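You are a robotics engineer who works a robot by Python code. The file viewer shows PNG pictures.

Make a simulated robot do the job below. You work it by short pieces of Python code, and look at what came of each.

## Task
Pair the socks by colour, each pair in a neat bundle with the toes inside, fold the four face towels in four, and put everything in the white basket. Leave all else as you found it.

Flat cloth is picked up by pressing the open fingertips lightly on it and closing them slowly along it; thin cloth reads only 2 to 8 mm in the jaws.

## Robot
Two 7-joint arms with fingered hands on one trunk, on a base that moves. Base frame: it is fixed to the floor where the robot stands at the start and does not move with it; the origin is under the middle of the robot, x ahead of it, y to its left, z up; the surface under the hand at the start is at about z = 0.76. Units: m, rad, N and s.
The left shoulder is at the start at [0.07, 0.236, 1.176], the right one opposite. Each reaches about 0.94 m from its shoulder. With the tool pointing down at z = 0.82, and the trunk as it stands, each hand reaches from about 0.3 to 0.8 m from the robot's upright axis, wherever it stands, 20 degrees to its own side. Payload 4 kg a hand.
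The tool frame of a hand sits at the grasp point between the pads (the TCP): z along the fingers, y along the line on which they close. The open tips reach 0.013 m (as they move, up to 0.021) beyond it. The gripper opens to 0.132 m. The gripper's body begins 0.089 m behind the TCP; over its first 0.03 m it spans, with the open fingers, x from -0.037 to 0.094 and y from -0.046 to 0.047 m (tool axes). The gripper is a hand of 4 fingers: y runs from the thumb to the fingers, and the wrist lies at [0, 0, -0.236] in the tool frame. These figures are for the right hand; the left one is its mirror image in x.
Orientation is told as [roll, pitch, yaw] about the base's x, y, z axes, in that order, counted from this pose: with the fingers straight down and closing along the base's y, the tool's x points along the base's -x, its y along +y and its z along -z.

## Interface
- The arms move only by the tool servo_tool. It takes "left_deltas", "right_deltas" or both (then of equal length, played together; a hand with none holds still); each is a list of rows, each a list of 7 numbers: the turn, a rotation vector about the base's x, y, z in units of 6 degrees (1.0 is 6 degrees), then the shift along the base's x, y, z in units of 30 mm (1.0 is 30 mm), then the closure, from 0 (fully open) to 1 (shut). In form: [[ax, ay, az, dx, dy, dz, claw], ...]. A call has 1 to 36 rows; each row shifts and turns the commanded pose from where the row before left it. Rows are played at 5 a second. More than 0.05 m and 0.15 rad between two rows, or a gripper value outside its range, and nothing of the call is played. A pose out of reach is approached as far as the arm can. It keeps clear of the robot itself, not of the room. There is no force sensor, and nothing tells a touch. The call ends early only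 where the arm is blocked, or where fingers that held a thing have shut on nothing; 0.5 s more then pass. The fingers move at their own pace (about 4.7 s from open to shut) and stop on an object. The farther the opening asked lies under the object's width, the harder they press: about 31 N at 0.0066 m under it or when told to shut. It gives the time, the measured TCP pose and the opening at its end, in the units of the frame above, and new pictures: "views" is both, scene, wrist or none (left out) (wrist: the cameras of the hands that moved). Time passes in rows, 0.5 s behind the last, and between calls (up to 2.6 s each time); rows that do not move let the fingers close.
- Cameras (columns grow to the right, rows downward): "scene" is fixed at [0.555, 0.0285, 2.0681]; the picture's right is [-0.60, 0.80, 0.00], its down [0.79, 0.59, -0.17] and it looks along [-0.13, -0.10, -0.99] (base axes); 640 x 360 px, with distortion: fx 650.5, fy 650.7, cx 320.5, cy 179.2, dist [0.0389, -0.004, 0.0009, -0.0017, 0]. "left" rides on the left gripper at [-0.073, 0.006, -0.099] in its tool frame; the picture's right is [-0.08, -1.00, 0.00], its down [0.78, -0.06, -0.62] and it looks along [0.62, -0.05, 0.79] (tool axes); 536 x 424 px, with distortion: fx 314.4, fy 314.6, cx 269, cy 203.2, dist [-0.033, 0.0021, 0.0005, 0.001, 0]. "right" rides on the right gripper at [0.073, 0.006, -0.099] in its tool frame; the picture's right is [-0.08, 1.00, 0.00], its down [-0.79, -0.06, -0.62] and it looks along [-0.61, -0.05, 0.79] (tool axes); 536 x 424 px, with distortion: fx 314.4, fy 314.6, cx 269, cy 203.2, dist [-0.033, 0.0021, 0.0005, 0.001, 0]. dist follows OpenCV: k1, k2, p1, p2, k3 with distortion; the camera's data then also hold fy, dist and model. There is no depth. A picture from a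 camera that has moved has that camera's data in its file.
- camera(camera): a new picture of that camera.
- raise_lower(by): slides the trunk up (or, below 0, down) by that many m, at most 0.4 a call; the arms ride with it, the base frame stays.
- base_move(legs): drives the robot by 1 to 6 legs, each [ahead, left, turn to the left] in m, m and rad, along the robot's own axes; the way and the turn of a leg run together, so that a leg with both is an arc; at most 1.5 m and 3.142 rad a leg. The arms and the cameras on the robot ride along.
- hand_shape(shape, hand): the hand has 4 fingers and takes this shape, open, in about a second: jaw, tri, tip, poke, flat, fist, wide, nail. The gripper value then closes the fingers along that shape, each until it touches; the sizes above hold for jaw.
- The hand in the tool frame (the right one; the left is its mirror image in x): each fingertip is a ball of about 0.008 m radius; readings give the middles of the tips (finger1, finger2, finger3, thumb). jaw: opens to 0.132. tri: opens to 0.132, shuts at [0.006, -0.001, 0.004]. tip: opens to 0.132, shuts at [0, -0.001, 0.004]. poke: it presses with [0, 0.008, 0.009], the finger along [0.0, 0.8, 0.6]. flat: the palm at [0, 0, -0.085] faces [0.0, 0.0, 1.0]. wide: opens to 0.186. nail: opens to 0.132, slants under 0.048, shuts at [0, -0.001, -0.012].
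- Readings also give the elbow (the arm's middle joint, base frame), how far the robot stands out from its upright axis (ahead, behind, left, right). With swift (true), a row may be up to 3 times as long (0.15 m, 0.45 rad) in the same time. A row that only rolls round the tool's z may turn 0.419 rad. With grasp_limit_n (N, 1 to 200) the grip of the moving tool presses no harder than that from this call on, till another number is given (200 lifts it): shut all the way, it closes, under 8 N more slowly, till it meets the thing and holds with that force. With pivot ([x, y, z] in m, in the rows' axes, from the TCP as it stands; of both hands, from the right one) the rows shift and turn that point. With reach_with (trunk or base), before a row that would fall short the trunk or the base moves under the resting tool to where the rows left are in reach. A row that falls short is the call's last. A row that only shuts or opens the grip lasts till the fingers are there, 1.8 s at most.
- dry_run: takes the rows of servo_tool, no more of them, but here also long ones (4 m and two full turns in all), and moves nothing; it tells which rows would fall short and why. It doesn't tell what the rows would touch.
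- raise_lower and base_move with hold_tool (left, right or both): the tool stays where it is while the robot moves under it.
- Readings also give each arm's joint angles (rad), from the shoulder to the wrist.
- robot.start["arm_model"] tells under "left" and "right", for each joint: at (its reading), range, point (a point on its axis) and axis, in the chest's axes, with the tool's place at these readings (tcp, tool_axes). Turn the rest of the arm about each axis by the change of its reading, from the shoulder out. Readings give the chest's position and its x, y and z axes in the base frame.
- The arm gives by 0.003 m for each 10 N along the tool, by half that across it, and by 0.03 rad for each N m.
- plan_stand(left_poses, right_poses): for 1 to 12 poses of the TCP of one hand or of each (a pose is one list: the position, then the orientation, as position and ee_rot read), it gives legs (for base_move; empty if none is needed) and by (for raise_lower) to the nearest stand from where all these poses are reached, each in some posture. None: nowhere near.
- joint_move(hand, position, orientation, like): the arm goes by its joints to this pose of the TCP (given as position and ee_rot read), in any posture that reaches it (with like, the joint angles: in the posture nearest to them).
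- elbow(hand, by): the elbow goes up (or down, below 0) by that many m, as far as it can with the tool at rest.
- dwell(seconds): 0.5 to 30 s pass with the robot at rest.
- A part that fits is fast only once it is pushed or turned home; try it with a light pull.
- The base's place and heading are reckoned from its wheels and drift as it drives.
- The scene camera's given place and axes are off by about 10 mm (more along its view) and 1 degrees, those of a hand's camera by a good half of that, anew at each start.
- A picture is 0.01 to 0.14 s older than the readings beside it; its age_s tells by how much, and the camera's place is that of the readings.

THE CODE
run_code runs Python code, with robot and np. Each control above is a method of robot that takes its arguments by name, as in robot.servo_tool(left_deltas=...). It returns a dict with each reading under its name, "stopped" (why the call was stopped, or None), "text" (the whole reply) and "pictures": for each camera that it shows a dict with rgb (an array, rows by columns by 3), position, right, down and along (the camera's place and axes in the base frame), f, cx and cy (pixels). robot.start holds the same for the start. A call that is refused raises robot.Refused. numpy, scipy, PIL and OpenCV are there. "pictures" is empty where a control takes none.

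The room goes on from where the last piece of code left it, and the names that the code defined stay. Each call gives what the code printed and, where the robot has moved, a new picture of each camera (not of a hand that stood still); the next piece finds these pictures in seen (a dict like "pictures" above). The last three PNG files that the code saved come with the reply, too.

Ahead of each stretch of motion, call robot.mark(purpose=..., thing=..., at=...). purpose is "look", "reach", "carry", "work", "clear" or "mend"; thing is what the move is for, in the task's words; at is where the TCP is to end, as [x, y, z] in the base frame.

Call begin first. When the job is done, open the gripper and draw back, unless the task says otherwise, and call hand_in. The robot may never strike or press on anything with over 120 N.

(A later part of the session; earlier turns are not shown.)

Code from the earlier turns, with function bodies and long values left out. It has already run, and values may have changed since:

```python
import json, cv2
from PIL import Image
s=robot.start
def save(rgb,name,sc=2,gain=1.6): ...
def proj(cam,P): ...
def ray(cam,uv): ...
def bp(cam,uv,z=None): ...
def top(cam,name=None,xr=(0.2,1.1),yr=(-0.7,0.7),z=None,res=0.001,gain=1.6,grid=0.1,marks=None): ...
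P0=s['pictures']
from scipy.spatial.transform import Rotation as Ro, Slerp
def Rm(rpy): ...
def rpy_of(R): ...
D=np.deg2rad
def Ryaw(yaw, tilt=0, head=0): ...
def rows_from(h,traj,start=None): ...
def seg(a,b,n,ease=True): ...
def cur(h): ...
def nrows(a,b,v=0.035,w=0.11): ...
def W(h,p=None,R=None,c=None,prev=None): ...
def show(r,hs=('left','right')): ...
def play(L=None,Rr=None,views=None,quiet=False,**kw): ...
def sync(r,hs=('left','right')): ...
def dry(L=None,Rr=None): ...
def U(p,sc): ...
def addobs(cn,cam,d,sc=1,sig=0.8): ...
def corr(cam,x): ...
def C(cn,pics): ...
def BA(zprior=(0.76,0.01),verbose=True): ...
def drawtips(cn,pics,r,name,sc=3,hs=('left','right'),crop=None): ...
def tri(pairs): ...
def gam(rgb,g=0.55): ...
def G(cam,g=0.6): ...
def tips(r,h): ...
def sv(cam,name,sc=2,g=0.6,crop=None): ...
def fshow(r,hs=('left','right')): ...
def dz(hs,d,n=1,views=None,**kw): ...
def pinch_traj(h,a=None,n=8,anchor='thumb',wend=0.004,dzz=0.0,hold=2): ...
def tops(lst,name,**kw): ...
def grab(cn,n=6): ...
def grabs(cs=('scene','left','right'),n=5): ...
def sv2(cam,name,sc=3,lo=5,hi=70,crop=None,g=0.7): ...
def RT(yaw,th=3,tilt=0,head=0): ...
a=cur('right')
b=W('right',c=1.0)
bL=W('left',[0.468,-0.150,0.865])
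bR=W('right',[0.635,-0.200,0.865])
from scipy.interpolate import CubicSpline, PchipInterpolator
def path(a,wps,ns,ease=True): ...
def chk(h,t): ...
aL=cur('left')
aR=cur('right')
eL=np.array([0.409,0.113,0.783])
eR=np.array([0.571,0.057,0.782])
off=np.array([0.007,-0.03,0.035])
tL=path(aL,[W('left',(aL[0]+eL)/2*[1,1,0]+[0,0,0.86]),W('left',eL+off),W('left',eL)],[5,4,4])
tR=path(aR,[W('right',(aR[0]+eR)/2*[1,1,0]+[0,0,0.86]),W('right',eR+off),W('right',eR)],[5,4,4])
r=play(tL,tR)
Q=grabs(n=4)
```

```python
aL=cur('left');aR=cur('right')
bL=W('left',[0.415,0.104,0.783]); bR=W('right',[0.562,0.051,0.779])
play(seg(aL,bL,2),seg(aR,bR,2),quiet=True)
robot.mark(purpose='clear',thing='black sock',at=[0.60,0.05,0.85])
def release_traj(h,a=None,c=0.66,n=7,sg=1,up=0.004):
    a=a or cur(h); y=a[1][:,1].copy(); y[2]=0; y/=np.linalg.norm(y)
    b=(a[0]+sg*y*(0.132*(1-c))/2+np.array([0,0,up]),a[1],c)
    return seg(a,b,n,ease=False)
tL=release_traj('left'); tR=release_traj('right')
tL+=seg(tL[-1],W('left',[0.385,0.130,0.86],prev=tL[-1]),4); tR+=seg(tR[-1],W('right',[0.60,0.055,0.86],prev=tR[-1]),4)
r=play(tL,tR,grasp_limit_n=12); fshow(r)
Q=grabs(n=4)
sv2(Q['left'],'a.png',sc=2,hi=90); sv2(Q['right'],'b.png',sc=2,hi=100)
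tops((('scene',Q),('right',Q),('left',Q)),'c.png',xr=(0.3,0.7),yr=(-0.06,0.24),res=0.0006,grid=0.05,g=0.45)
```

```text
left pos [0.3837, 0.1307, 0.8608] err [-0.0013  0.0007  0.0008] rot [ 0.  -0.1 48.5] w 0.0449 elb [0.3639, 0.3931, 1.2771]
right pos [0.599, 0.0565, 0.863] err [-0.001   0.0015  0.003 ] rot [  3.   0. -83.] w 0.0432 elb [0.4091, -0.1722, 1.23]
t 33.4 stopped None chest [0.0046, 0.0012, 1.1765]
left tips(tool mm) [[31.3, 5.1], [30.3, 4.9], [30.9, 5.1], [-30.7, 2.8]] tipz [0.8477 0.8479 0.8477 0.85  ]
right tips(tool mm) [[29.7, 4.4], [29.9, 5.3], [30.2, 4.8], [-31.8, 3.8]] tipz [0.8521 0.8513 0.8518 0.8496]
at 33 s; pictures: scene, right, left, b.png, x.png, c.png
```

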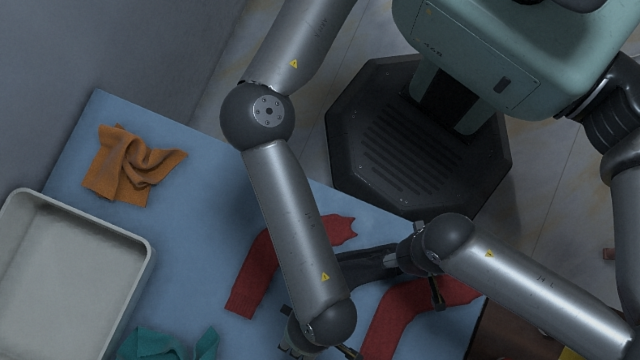

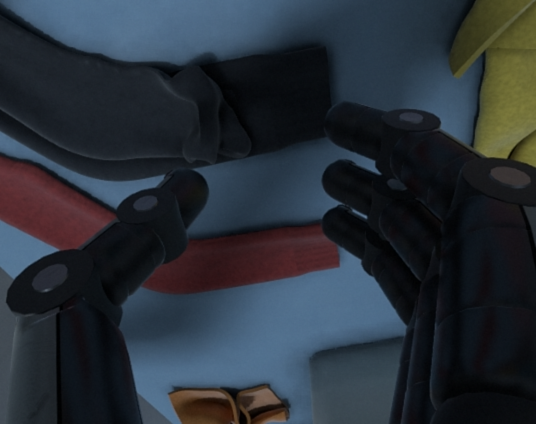

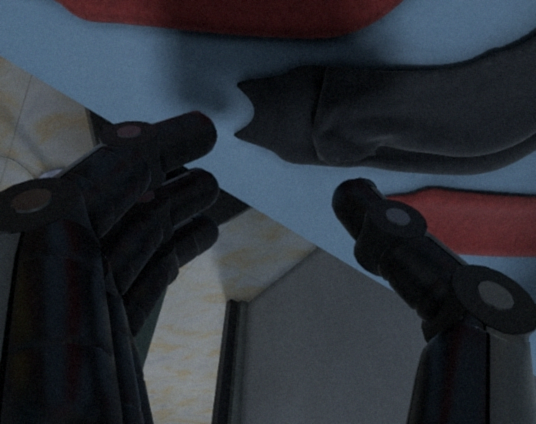

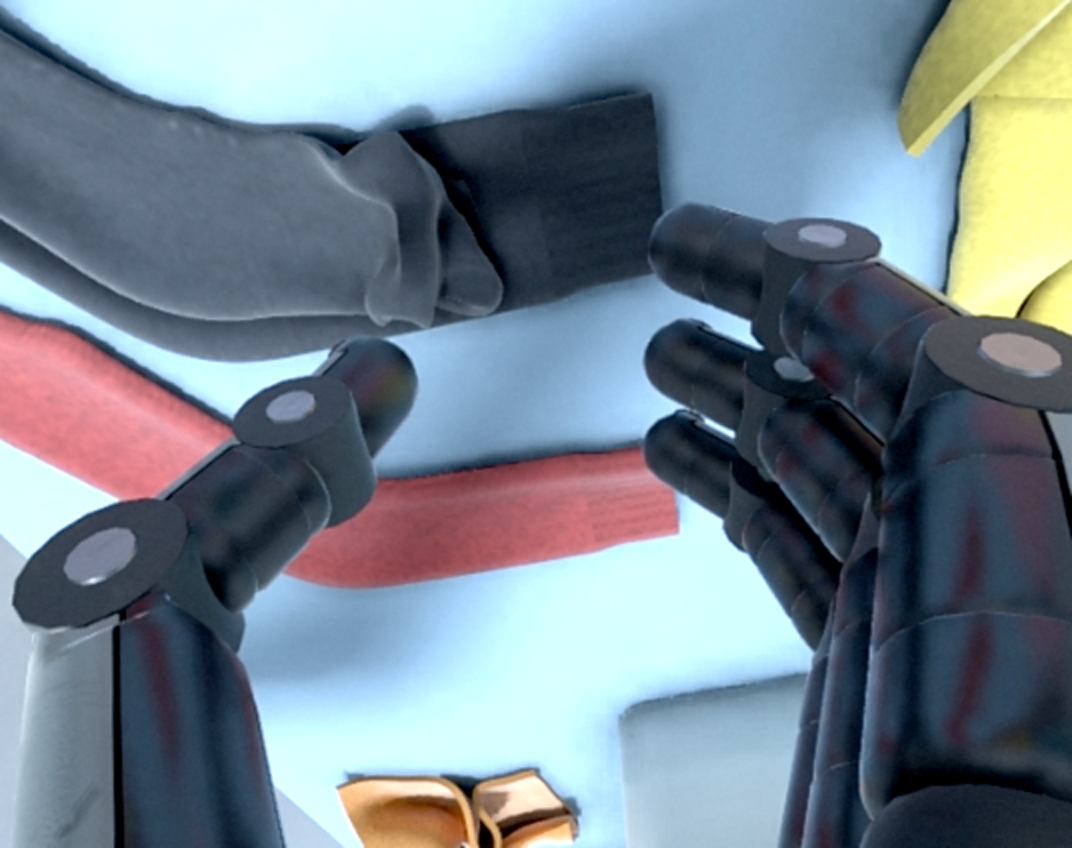

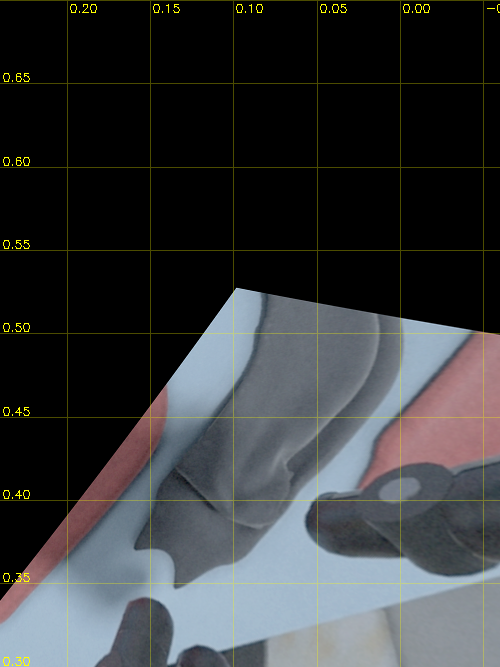

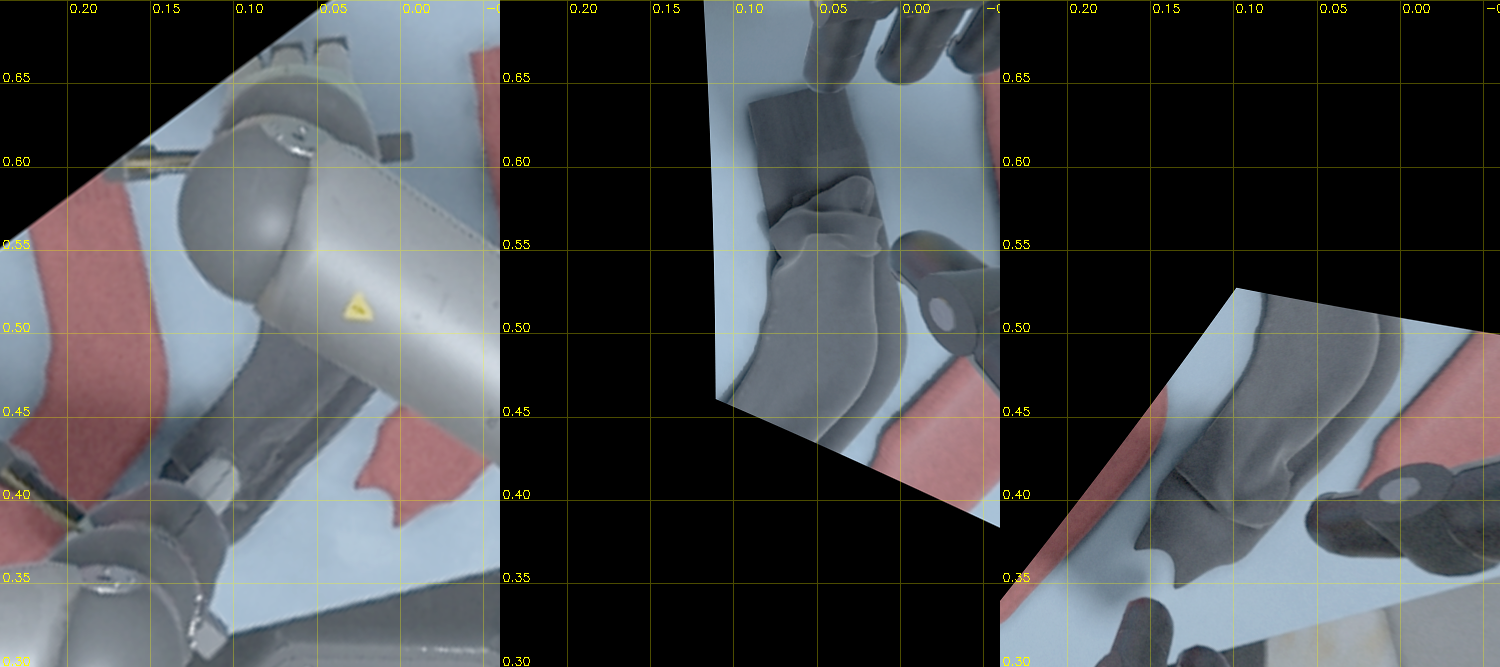

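```python
def topim(cam,xr,yr,z=None,res=0.001,grid=0.05,marks=None,lo=5,hi=110,g=0.7):
    c=dict(cam); c['rgb']=(255*np.clip((cam['rgb'].astype(np.float32)-lo)/(hi-lo),0,1)**g).astype(np.uint8)
    im=top(c,None,xr=xr,yr=yr,z=z,res=res,gain=1.0,grid=0)
    if grid:
        ov=im.copy()
        for x in np.arange(np.ceil(xr[0]/grid)*grid,xr[1]+1e-9,grid):
            r=int(round((xr[1]-x)/res)); cv2.line(ov,(0,r),(im.shape[1],r),(255,255,0),1)
        for y in np.arange(np.ceil(yr[0]/grid)*grid,yr[1]+1e-9,grid):
            c_=int(round((yr[1]-y)/res)); cv2.line(ov,(c_,0),(c_,im.shape[0]),(255,255,0),1)
        im=cv2.addWeighted(ov,0.22,im,0.78,0)
        for x in np.arange(np.ceil(xr[0]/grid)*grid,xr[1]+1e-9,grid):
            r=int(round((xr[1]-x)/res)); cv2.putText(im,'%.2f'%x,(2,r-2),0,0.4,(255,60,0),1)
        for y in np.arange(np.ceil(yr[0]/grid)*grid,yr[1]+1e-9,grid):
            c_=int(round((yr[1]-y)/res)); cv2.putText(im,'%.2f'%y,(c_+2,12),0,0.4,(255,60,0),1)
    if marks is not None:
        for m in marks: cv2.circle(im,(int(round((yr[1]-m[1])/res)),int(round((xr[1]-m[0])/res))),4,(255,0,255),1)
    return im
def tops(lst,name,**kw):
    Image.fromarray(np.hstack([topim(C(cn,pp),**kw) for cn,pp in lst])).save(name)
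Q=grabs(('left','right'),n=12)
sv2(Q['right'],'a.png',sc=6,crop=(130,30,340,190),lo=10,hi=55,g=0.9); sv2(Q['left'],'b.png',sc=6,crop=(220,40,430,190),lo=10,hi=50,g=0.9)
```

```text
at 33 s; pictures: a.png, b.png
```

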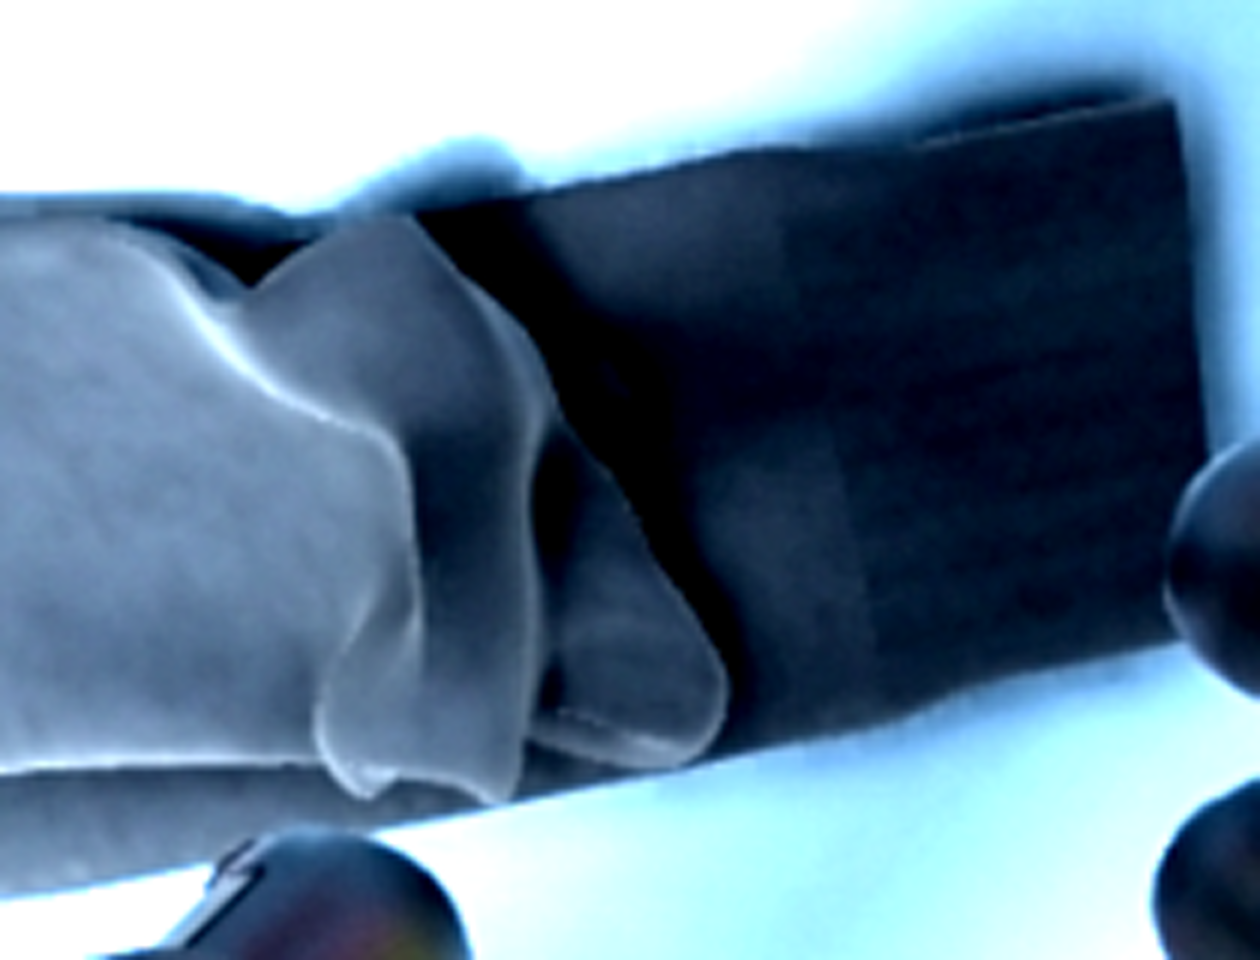

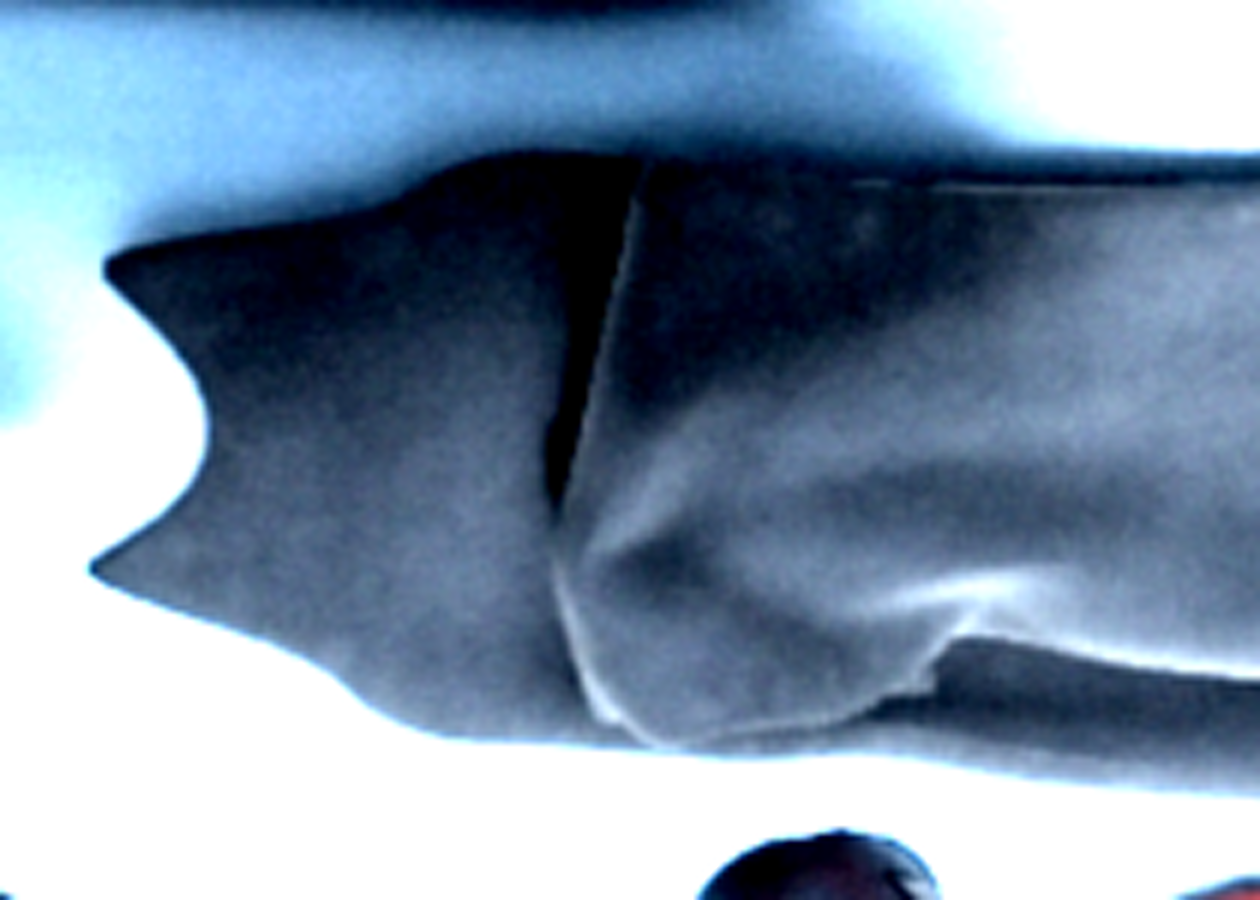

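```python
def th_of(c,d=2.2):
    return float(np.rad2deg(np.arctan(d/(132*(1-c)+16))))
robot.mark(purpose='mend',thing='black sock',at=[0.562,0.050,0.777])
a=cur('right')
b=W('right',[0.563,0.050,0.805],RT(-81,th_of(0.8)),0.8); c=W('right',[0.563,0.050,0.775],prev=b)
r=play(Rr=path(a,[b,c],[4,4])); fshow(r,('right',))
sv2(grab('right',5),'a.png',crop=(100,50,480,300),lo=5,hi=60)
```

```text
right pos [0.562, 0.0507, 0.7782] err [-0.001   0.0007  0.0032] rot [  2.8  -0.3 -80.8] w 0.0269 elb [0.415, -0.1878, 1.185]
t 35.4 stopped None chest [0.0045, 0.0012, 1.1755]
right tips(tool mm) [[20.7, 6.2], [21.0, 4.9], [21.9, 4.8], [-23.0, 2.5]] tipz [0.7649 0.7663 0.7666 0.7666]
at 35 s; pictures: scene, right, a.png
```

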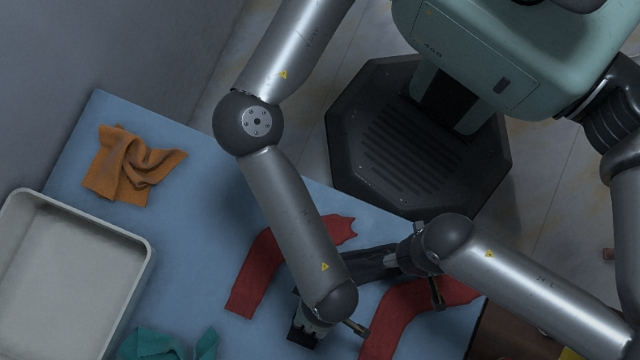

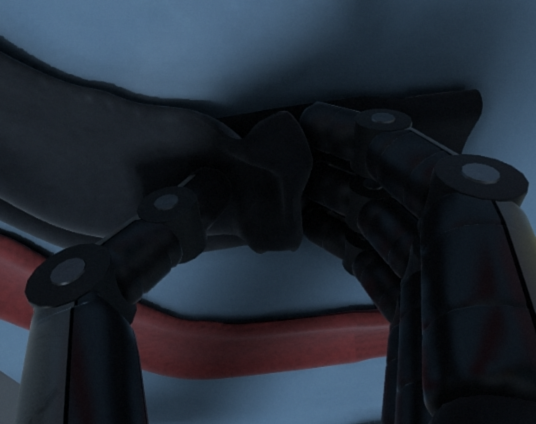

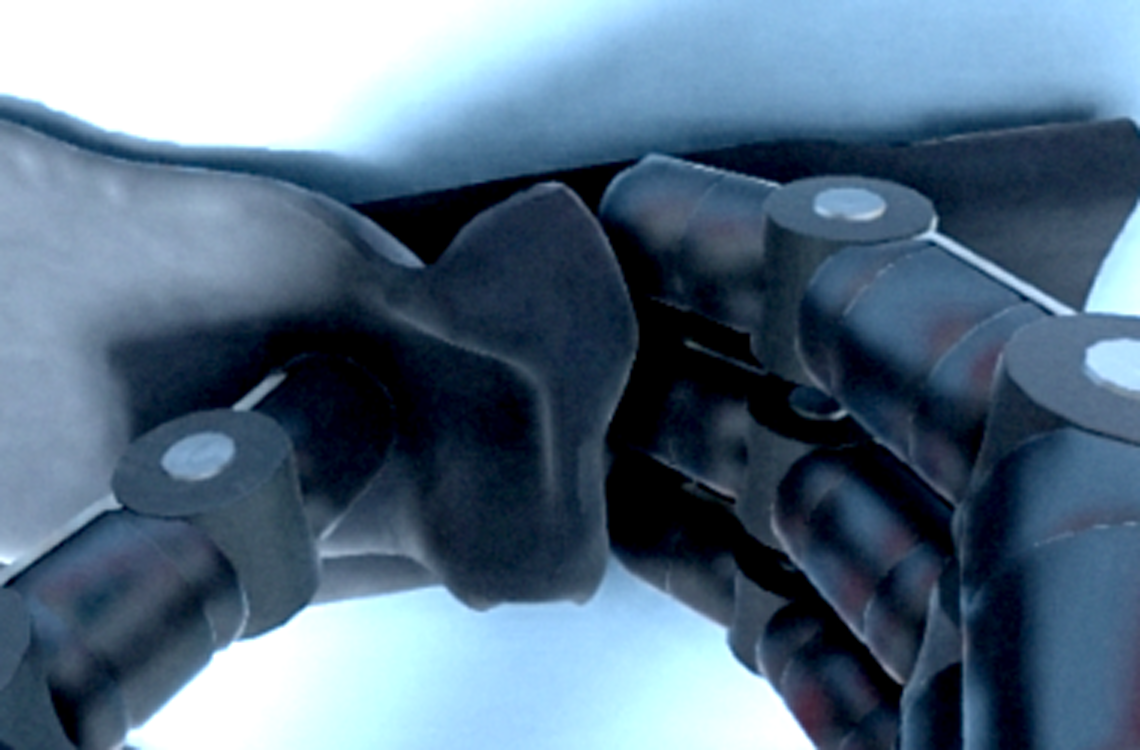

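```python
def spread_traj(h,yaw,c1,n,a=None,sg=1,dzz=0.0,d=2.2):
    a=a or cur(h); y=a[1][:,1].copy(); y[2]=0; y/=np.linalg.norm(y); out=[]
    for i in range(1,n+1):
        c=a[2]+(c1-a[2])*i/n
        out.append((a[0]+sg*y*0.132*(a[2]-c)/2+np.array([0,0,dzz*i/n]),RT(yaw,th_of(c,d)),c))
    return out
a=cur('right'); b=W('right',a[0]+[0,0,-0.003])
t=[b]+spread_traj('right',-81,0.42,9,a=b)
r=play(Rr=t); fshow(r,('right',))
sv2(grab('right',5),'a.png',crop=(100,50,536,300),lo=5,hi=60)
```

```text
right pos [0.5872, 0.0538, 0.7759] err [-0.0006 -0.0001  0.0039] rot [  1.1  -0.1 -81. ] w 0.0768 elb [0.4109, -0.164, 1.178]
t 37.9 stopped None chest [0.0045, 0.0012, 1.1754]
right tips(tool mm) [[43.8, 6.6], [44.7, 5.4], [45.5, 5.1], [-52.5, 3.4]] tipz [0.7621 0.7634 0.7637 0.7635]
at 38 s; pictures: scene, right, a.png
```

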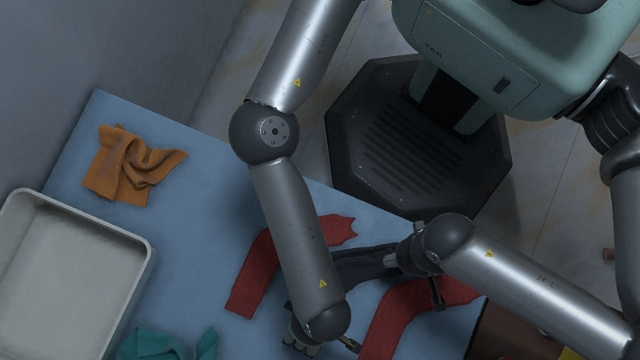

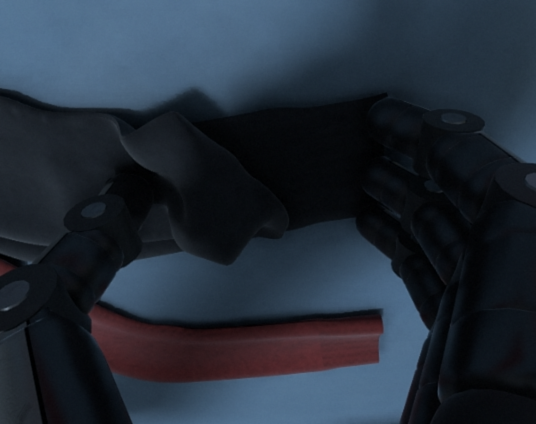

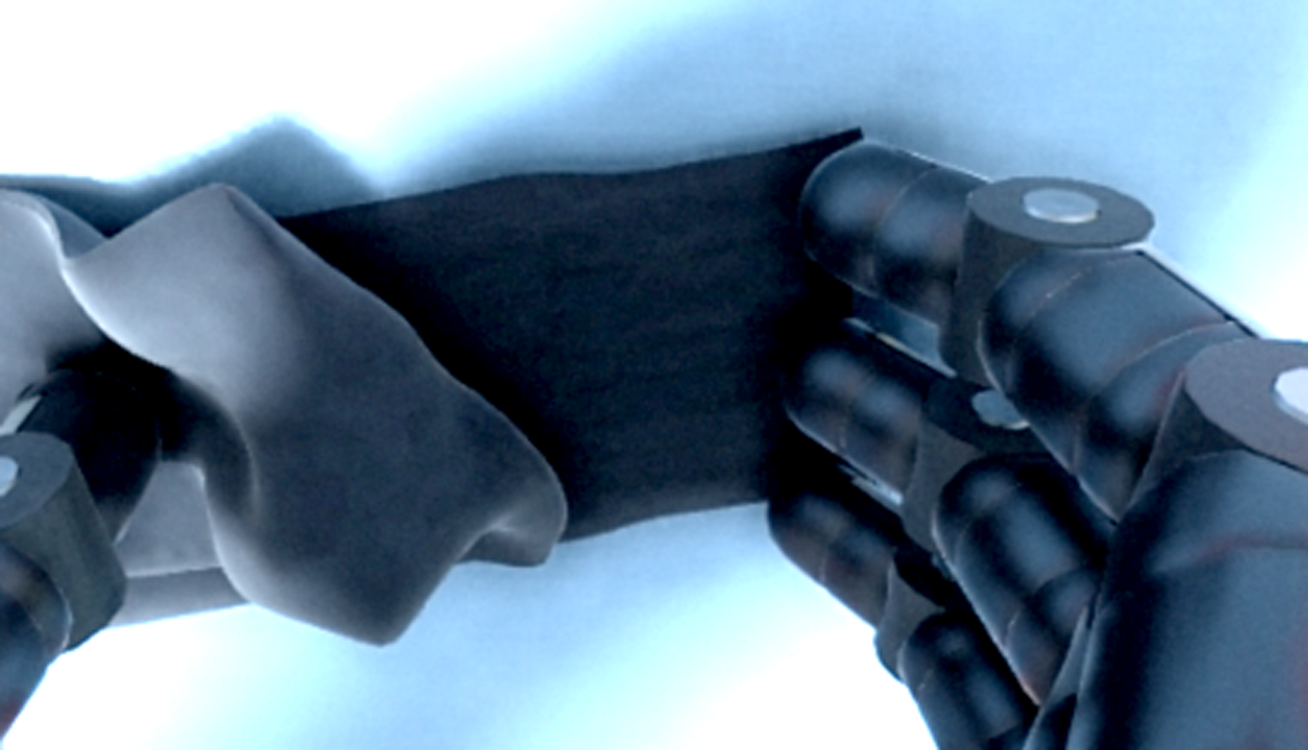

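```python
a=cur('right'); b=W('right',a[0]+[0,0,0.0055])
t=[b]+spread_traj('right',-81,1.0,14,a=b,sg=0.85)
t+=[t[-1]]*2
e=t[-1]
t+=seg(e,W('right',e[0]+[0.004,0.004,0.045],prev=e),4)
r=play(Rr=t); fshow(r,('right',))
Q=grabs(n=5)
sv2(Q['right'],'a.png',crop=(100,50,536,300),lo=5,hi=70); sv2(Q['left'],'b.png',crop=(200,0,536,250),lo=5,hi=70)
```

```text
right pos [0.5588, 0.0527, 0.8259] err [-0.0008 -0.0001  0.0034] rot [  7.6   0.  -80.9] w 0.0 elb [0.4149, -0.2081, 1.2198]
t 42.7 stopped None chest [0.0044, 0.0012, 1.1752]
right tips(tool mm) [[-3.7, 3.7], [9.4, 8.2], [-2.3, 3.6], [-9.7, 3.8]] tipz [0.8137 0.811  0.814  0.8128]
at 43 s; pictures: scene, right, a.png, b.png
```

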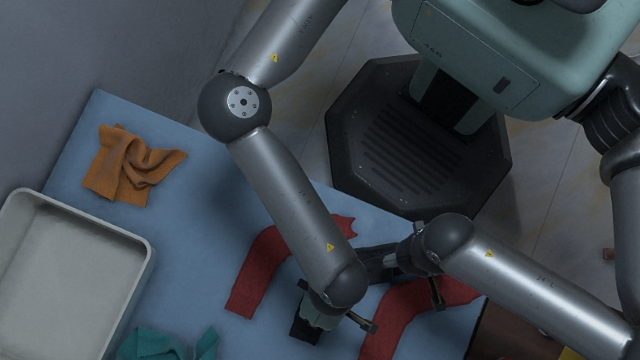

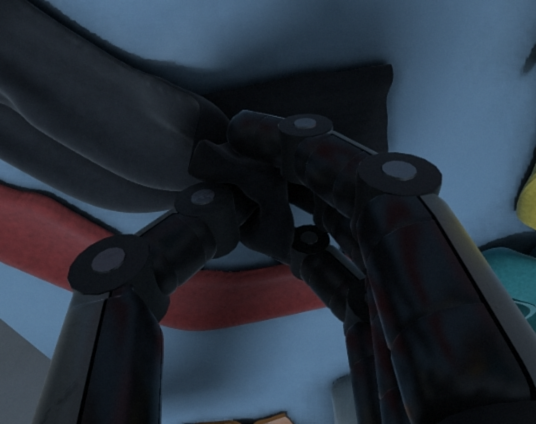

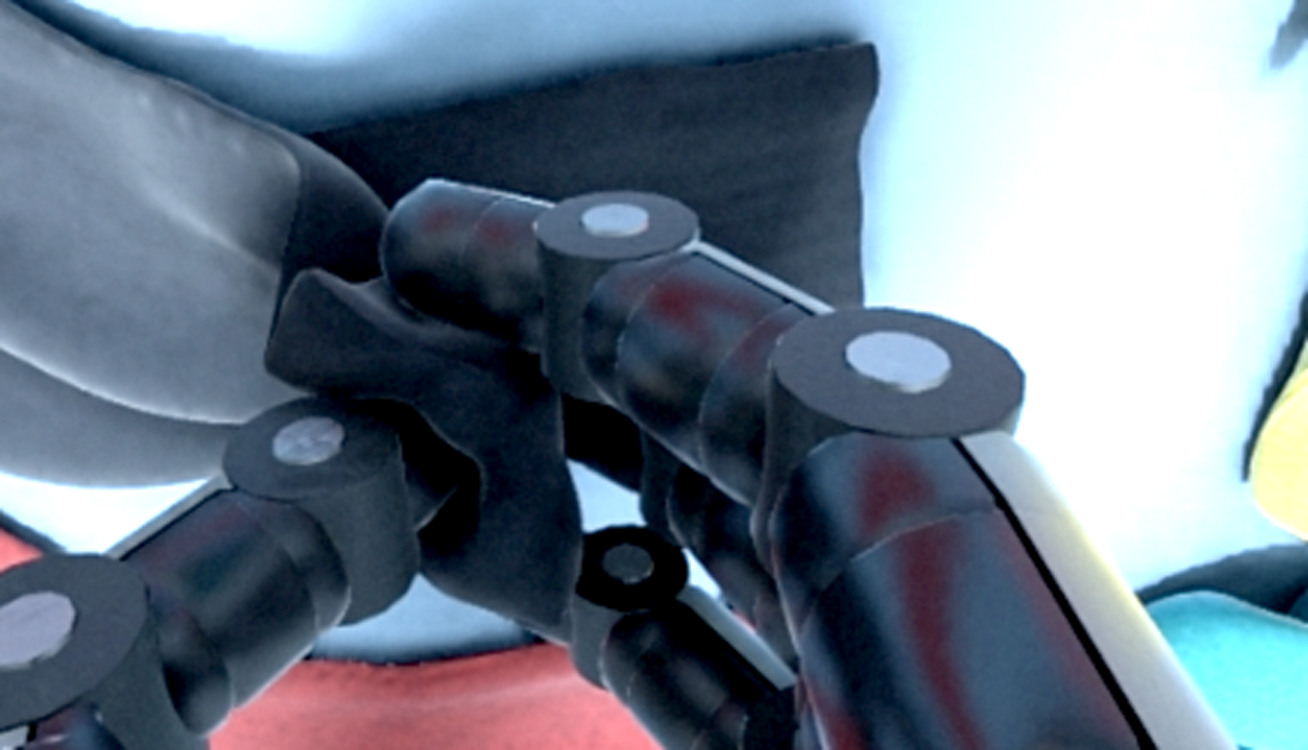

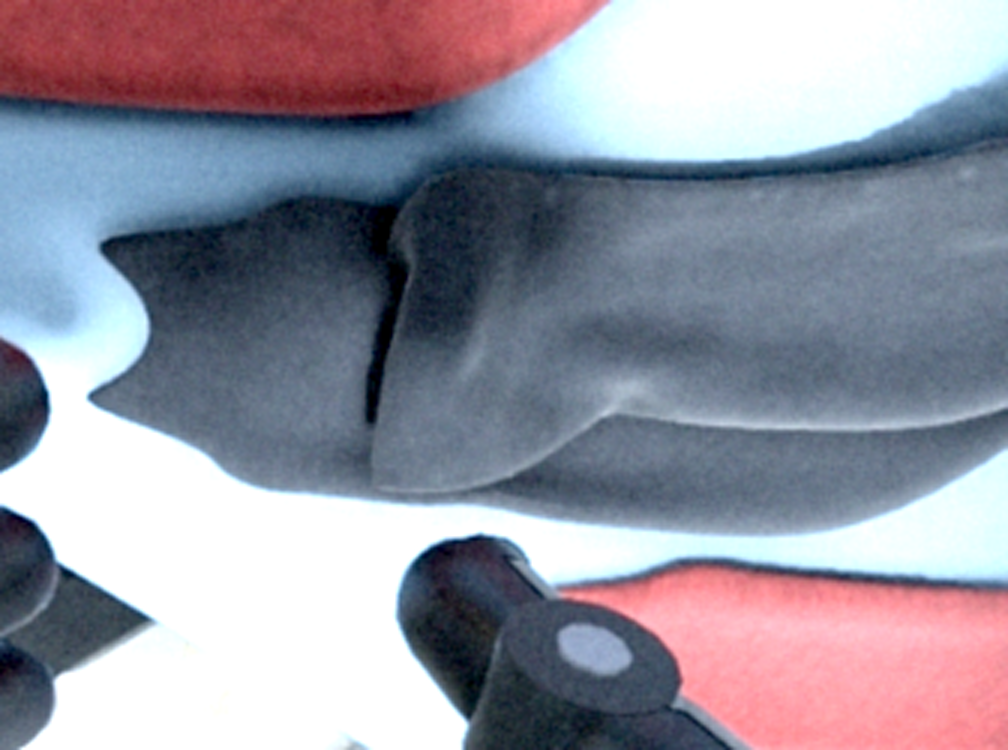

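```python
def toolcam(h):
    r=s; R=Rm(r[h+'_ee_rot']); p=np.array(r[h+'_position']); c=C(h,P0)
    d=dict(c); d['position']=R.T@(c['position']-p)
    for k in('right','down','along'): d[k]=R.T@c[k]
    return d
tc=toolcam('right')
def onx(uv,x):
    d=ray(tc,[uv])[0]; t=(x-tc['position'][0])/d[0]; return np.round((tc['position']+t*d)*1000,0)
print('open thumb',onx((50,212),.010),onx((35,283),.011),' f1',onx((508,119),.033))
print('0.68 thumb',onx((145,205),.010),onx((47,279),.011),' f1',onx((405,119),.033),onx((506,177),.034))
print('shut thumb',onx((202,197),.010),onx((108,260),.011),' f1',onx((305,124),.033),onx((399,169),.034))
print('0.42 thumb',onx((92,211),.010),onx((12,295),.011),' f1',onx((453,118),.033))
print(tc['position'])
tops((('scene',Q),('right',Q),('left',Q)),'c.png',xr=(0.3,0.7),yr=(-0.06,0.24),res=0.0006)
```

```text
open thumb [ 10. -75. -16.] [ 11. -60. -48.]  f1 [ 33.  69. -19.]
0.68 thumb [ 10. -41. -16.] [ 11. -58. -47.]  f1 [ 33.  43. -14.] [ 34.  51. -47.]
shut thumb [ 10. -21. -13.] [ 11. -43. -41.]  f1 [ 33.  14. -13.] [ 34.  31. -42.]
0.42 thumb [ 10. -59. -17.] [ 11. -65. -51.]  f1 [ 33.  56. -16.]
[ 0.07182755  0.00559829 -0.09968587]
at 43 s; pictures: c.png
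```

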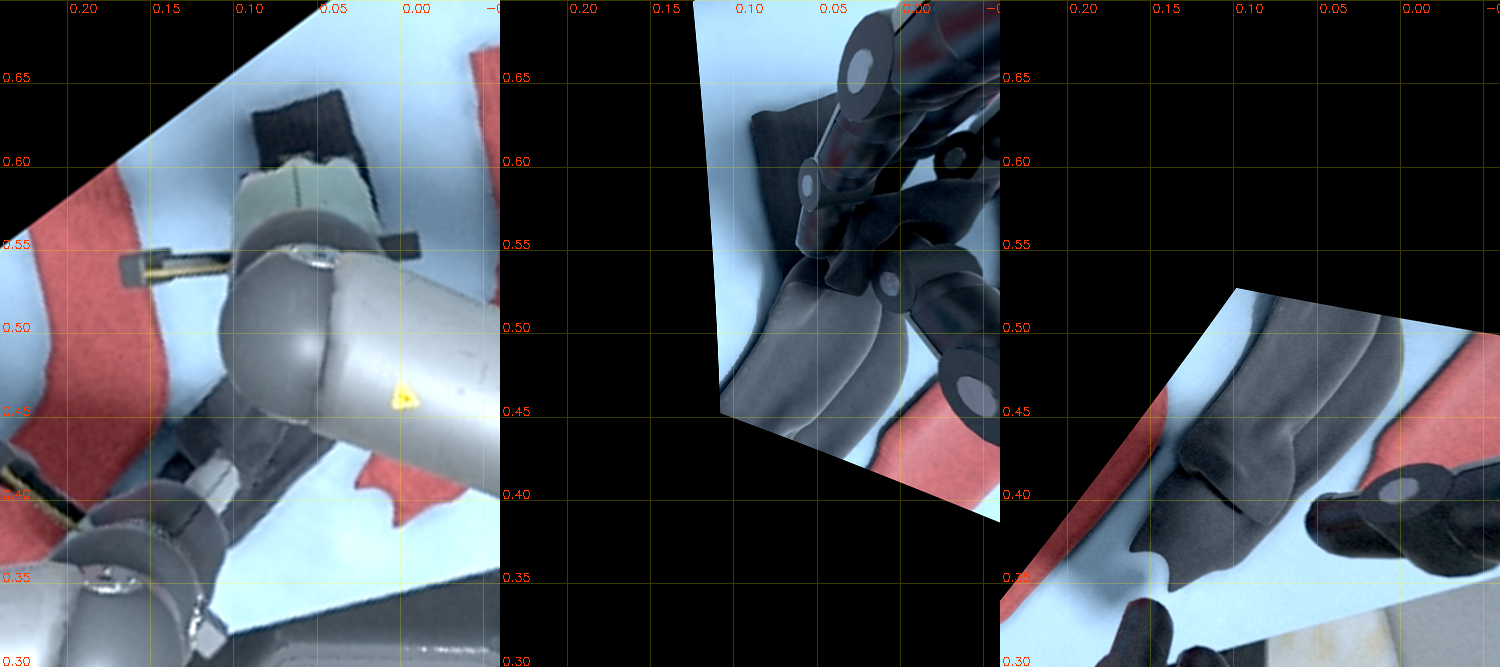

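```python
a=cur('right'); b=W('right',[0.575,0.052,0.812],RT(-81,42))
t=seg(a,b,6); print(dry(Rr=t)['text'][:200])
r=play(Rr=t); fshow(r,('right',))
Q=grabs(n=5)
sv2(Q['right'],'a.png',crop=(100,0,536,300),lo=5,hi=70); sv2(Q['scene'],'b.png',crop=(260,220,420,360),sc=6,lo=5,hi=90)
```

```text
every row is in reach
right fingertips at the last pose, as now bent (base frame): [[0.57, 0.075, 0.81], [0.587, 0.054, 0.815], [0.578, 0.029, 0.811], [0.569, 0.051, 0.805]]
right pos [0.5748, 0.0516, 0.8144] err [-0.0002 -0.0004  0.0024] rot [ 42.   -0.1 -81.1] w 0.0 elb [0.4179, -0.2469, 1.1579]
t 44.5 stopped None chest [0.0043, 0.001, 1.1753]
right tips(tool mm) [[-3.7, 3.7], [10.7, 8.0], [-2.3, 3.6], [-8.3, 3.0]] tipz [0.8011 0.8076 0.8022 0.7986]
at 44 s; pictures: scene, right, a.png, b.png
```

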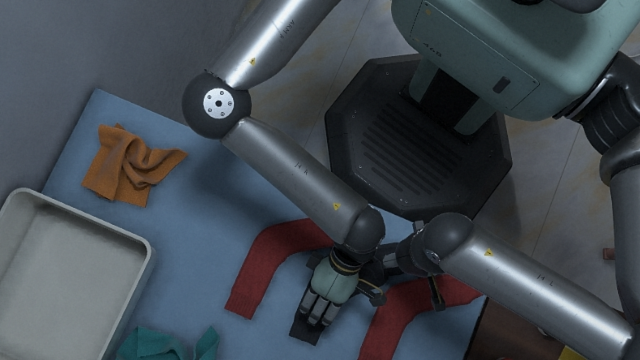

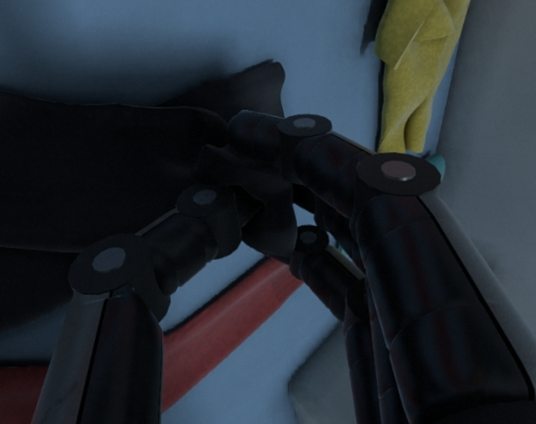

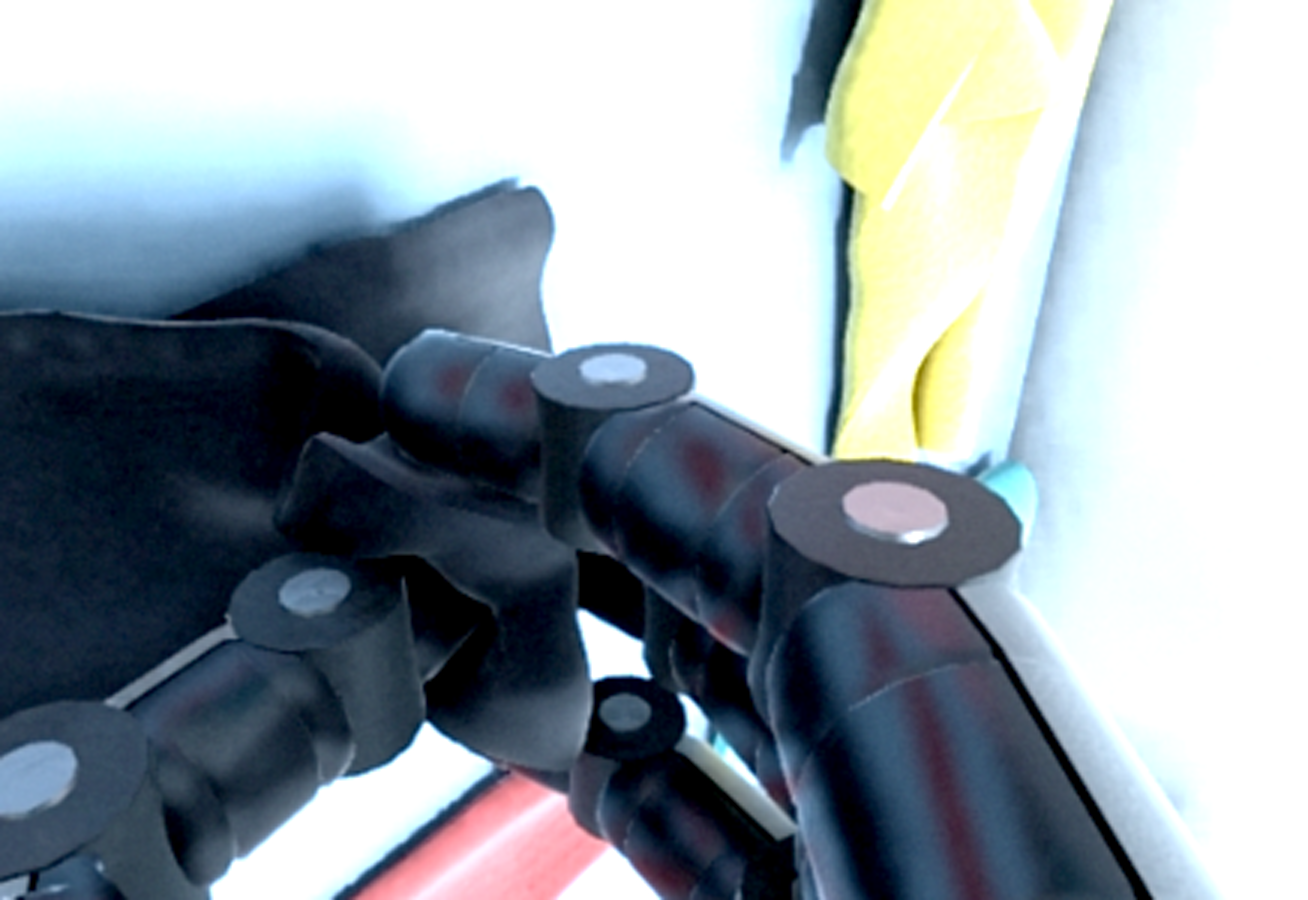

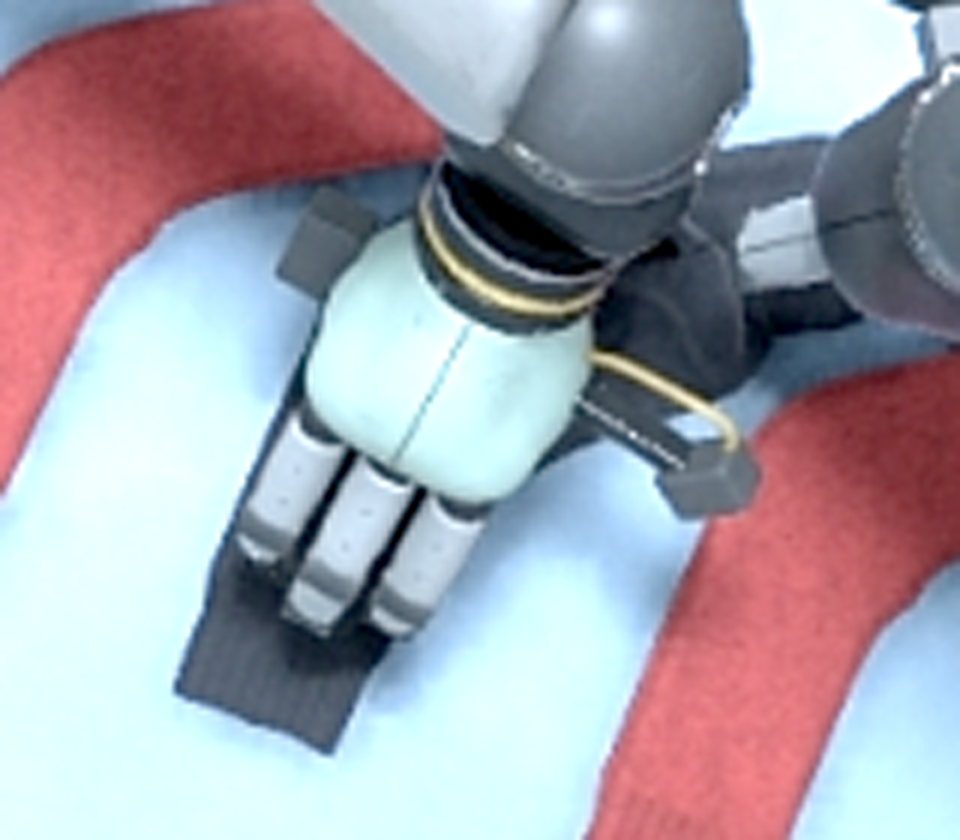

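```python
Q=grabs(n=8)
sv2(Q['left'],'a.png',crop=(200,0,536,250),lo=5,hi=70,sc=4)
tops((('scene',Q),('right',Q),('left',Q)),'c.png',xr=(0.3,0.7),yr=(-0.06,0.24),res=0.0006)
```

```text
at 44 s; pictures: a.png, c.png
```

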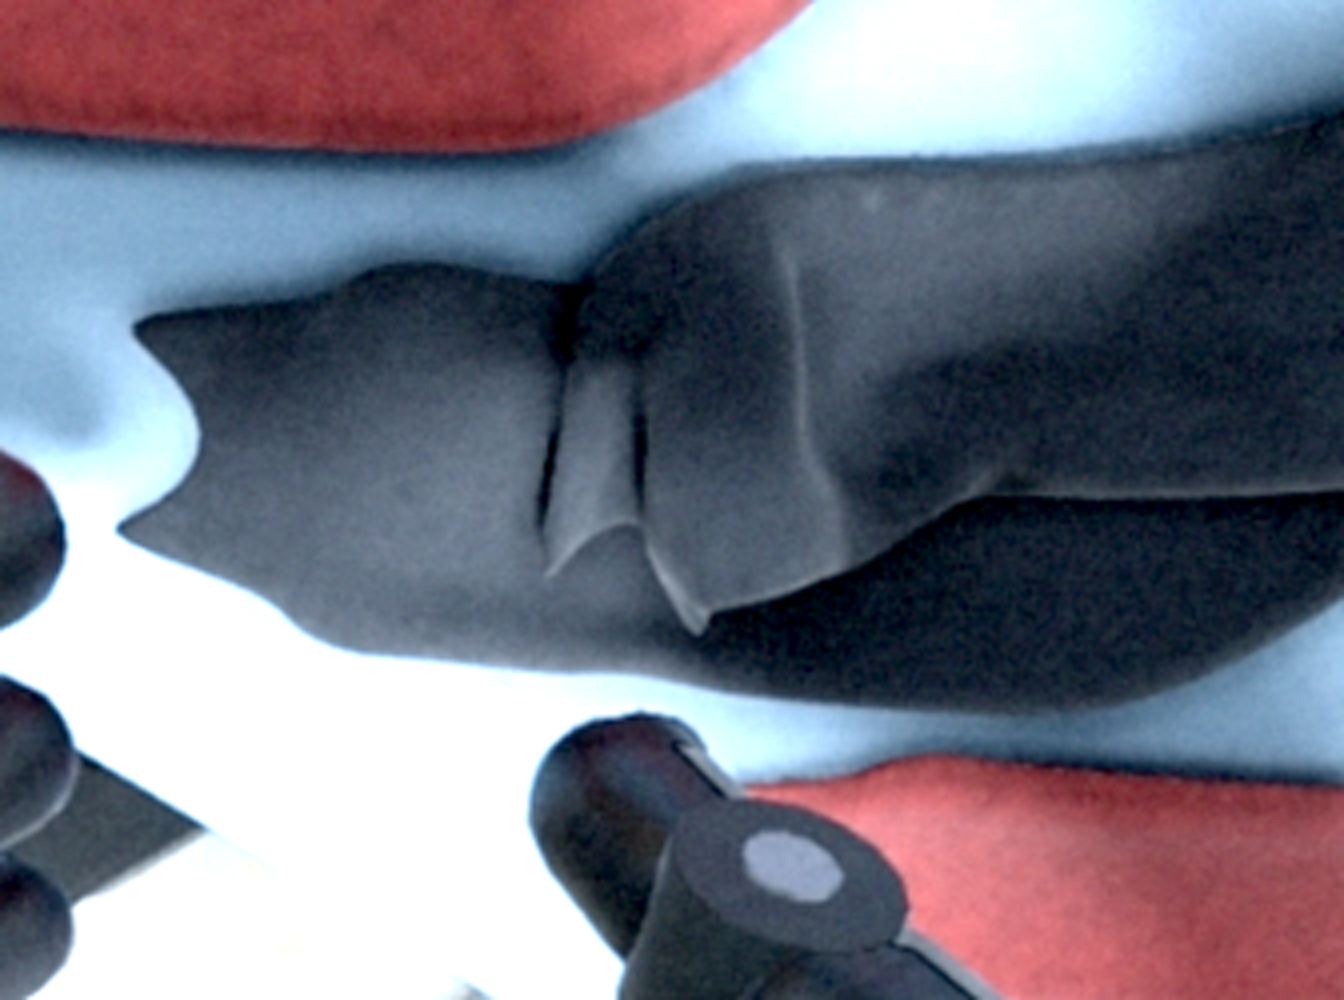

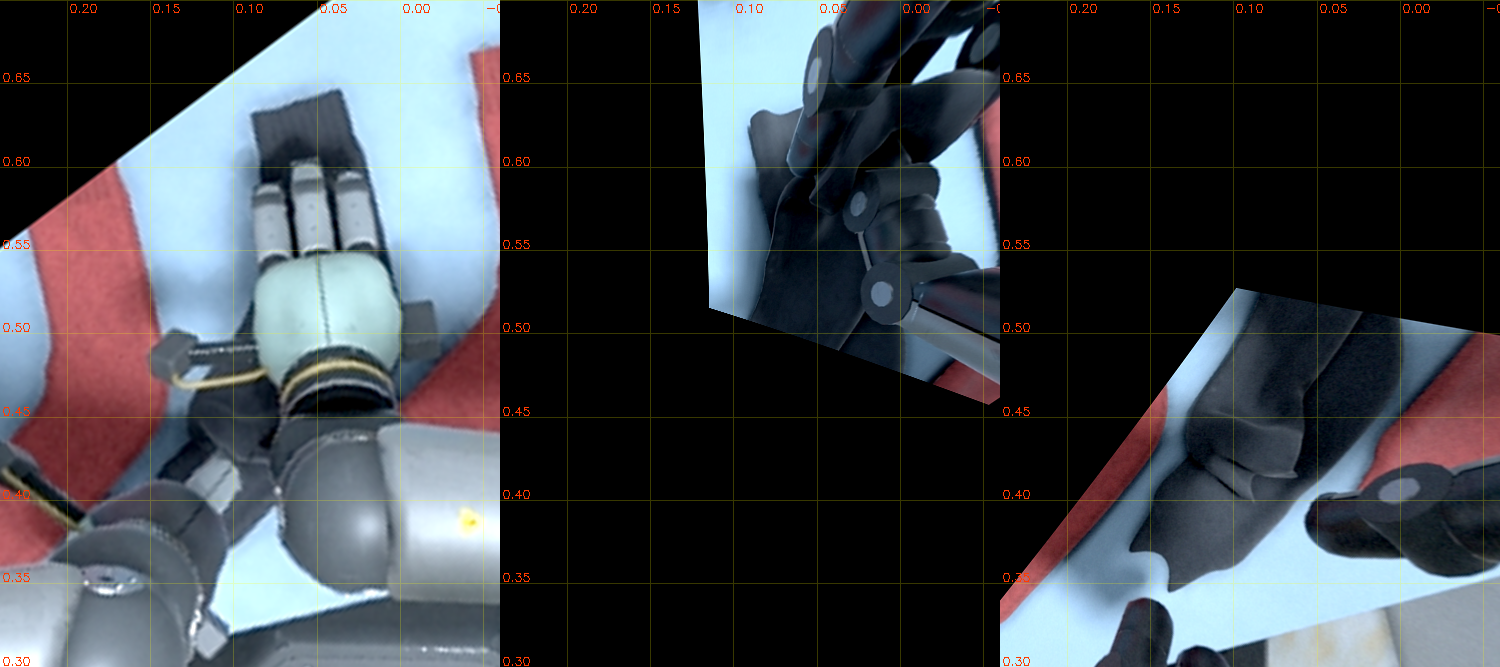

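```python
aL=cur('left');aR=cur('right')
bR=W('right',[0.598,0.058,0.803],RT(-81,10))
bL=W('left',[0.405,0.125,0.835],RT(138,1.5),0.55)
tR=seg(aR,bR,6); tL=[aL]*2+seg(aL,bL,14)
print(chk('left',tL),chk('right',tR),dry(tL,tR)['text'][:100])
robot.mark(purpose='mend',thing='black sock',at=[0.42,0.11,0.78])
r=play(tL,tR); fshow(r)
Q=grabs(n=8)
sv2(Q['left'],'a.png',crop=(100,20,436,320),lo=5,hi=70,sc=3)
sv2(Q['right'],'b.png',crop=(0,0,536,300),lo=5,hi=70,sc=2)
tops((('scene',Q),('right',Q),('left',Q)),'c.png',xr=(0.3,0.7),yr=(-0.06,0.24),res=0.0006)
```

```text
(np.float64(0.003), np.float64(0.142)) (np.float64(0.005), np.float64(0.116)) every row is in reach
left fingertips at the last pose, as now bent (base frame): [[0.366, 0.118, 0.
left pos [0.4047, 0.1253, 0.8361] err [-0.0003  0.0003  0.0011] rot [  1.5   0.  138. ] w 0.0592 elb [0.3729, 0.396, 1.2419]
right pos [0.5971, 0.0579, 0.8051] err [-0.0009 -0.0001  0.0021] rot [  9.9  -0.2 -80.9] w 0.0 elb [0.4169, -0.2002, 1.1629]
t 48.0 stopped None chest [0.0047, 0.0011, 1.1758]
left tips(tool mm) [[36.3, 5.1], [37.4, 4.6], [36.5, 4.9], [-39.0, 3.2]] tipz [0.8239 0.8245 0.8242 0.8239]
right tips(tool mm) [[-3.7, 3.7], [10.7, 8.0], [-2.4, 2.8], [-7.6, 3.7]] tipz [0.7928 0.791  0.794  0.7922]
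at 48 s; pictures: scene, right, left, a.png, b.png, c.png
```

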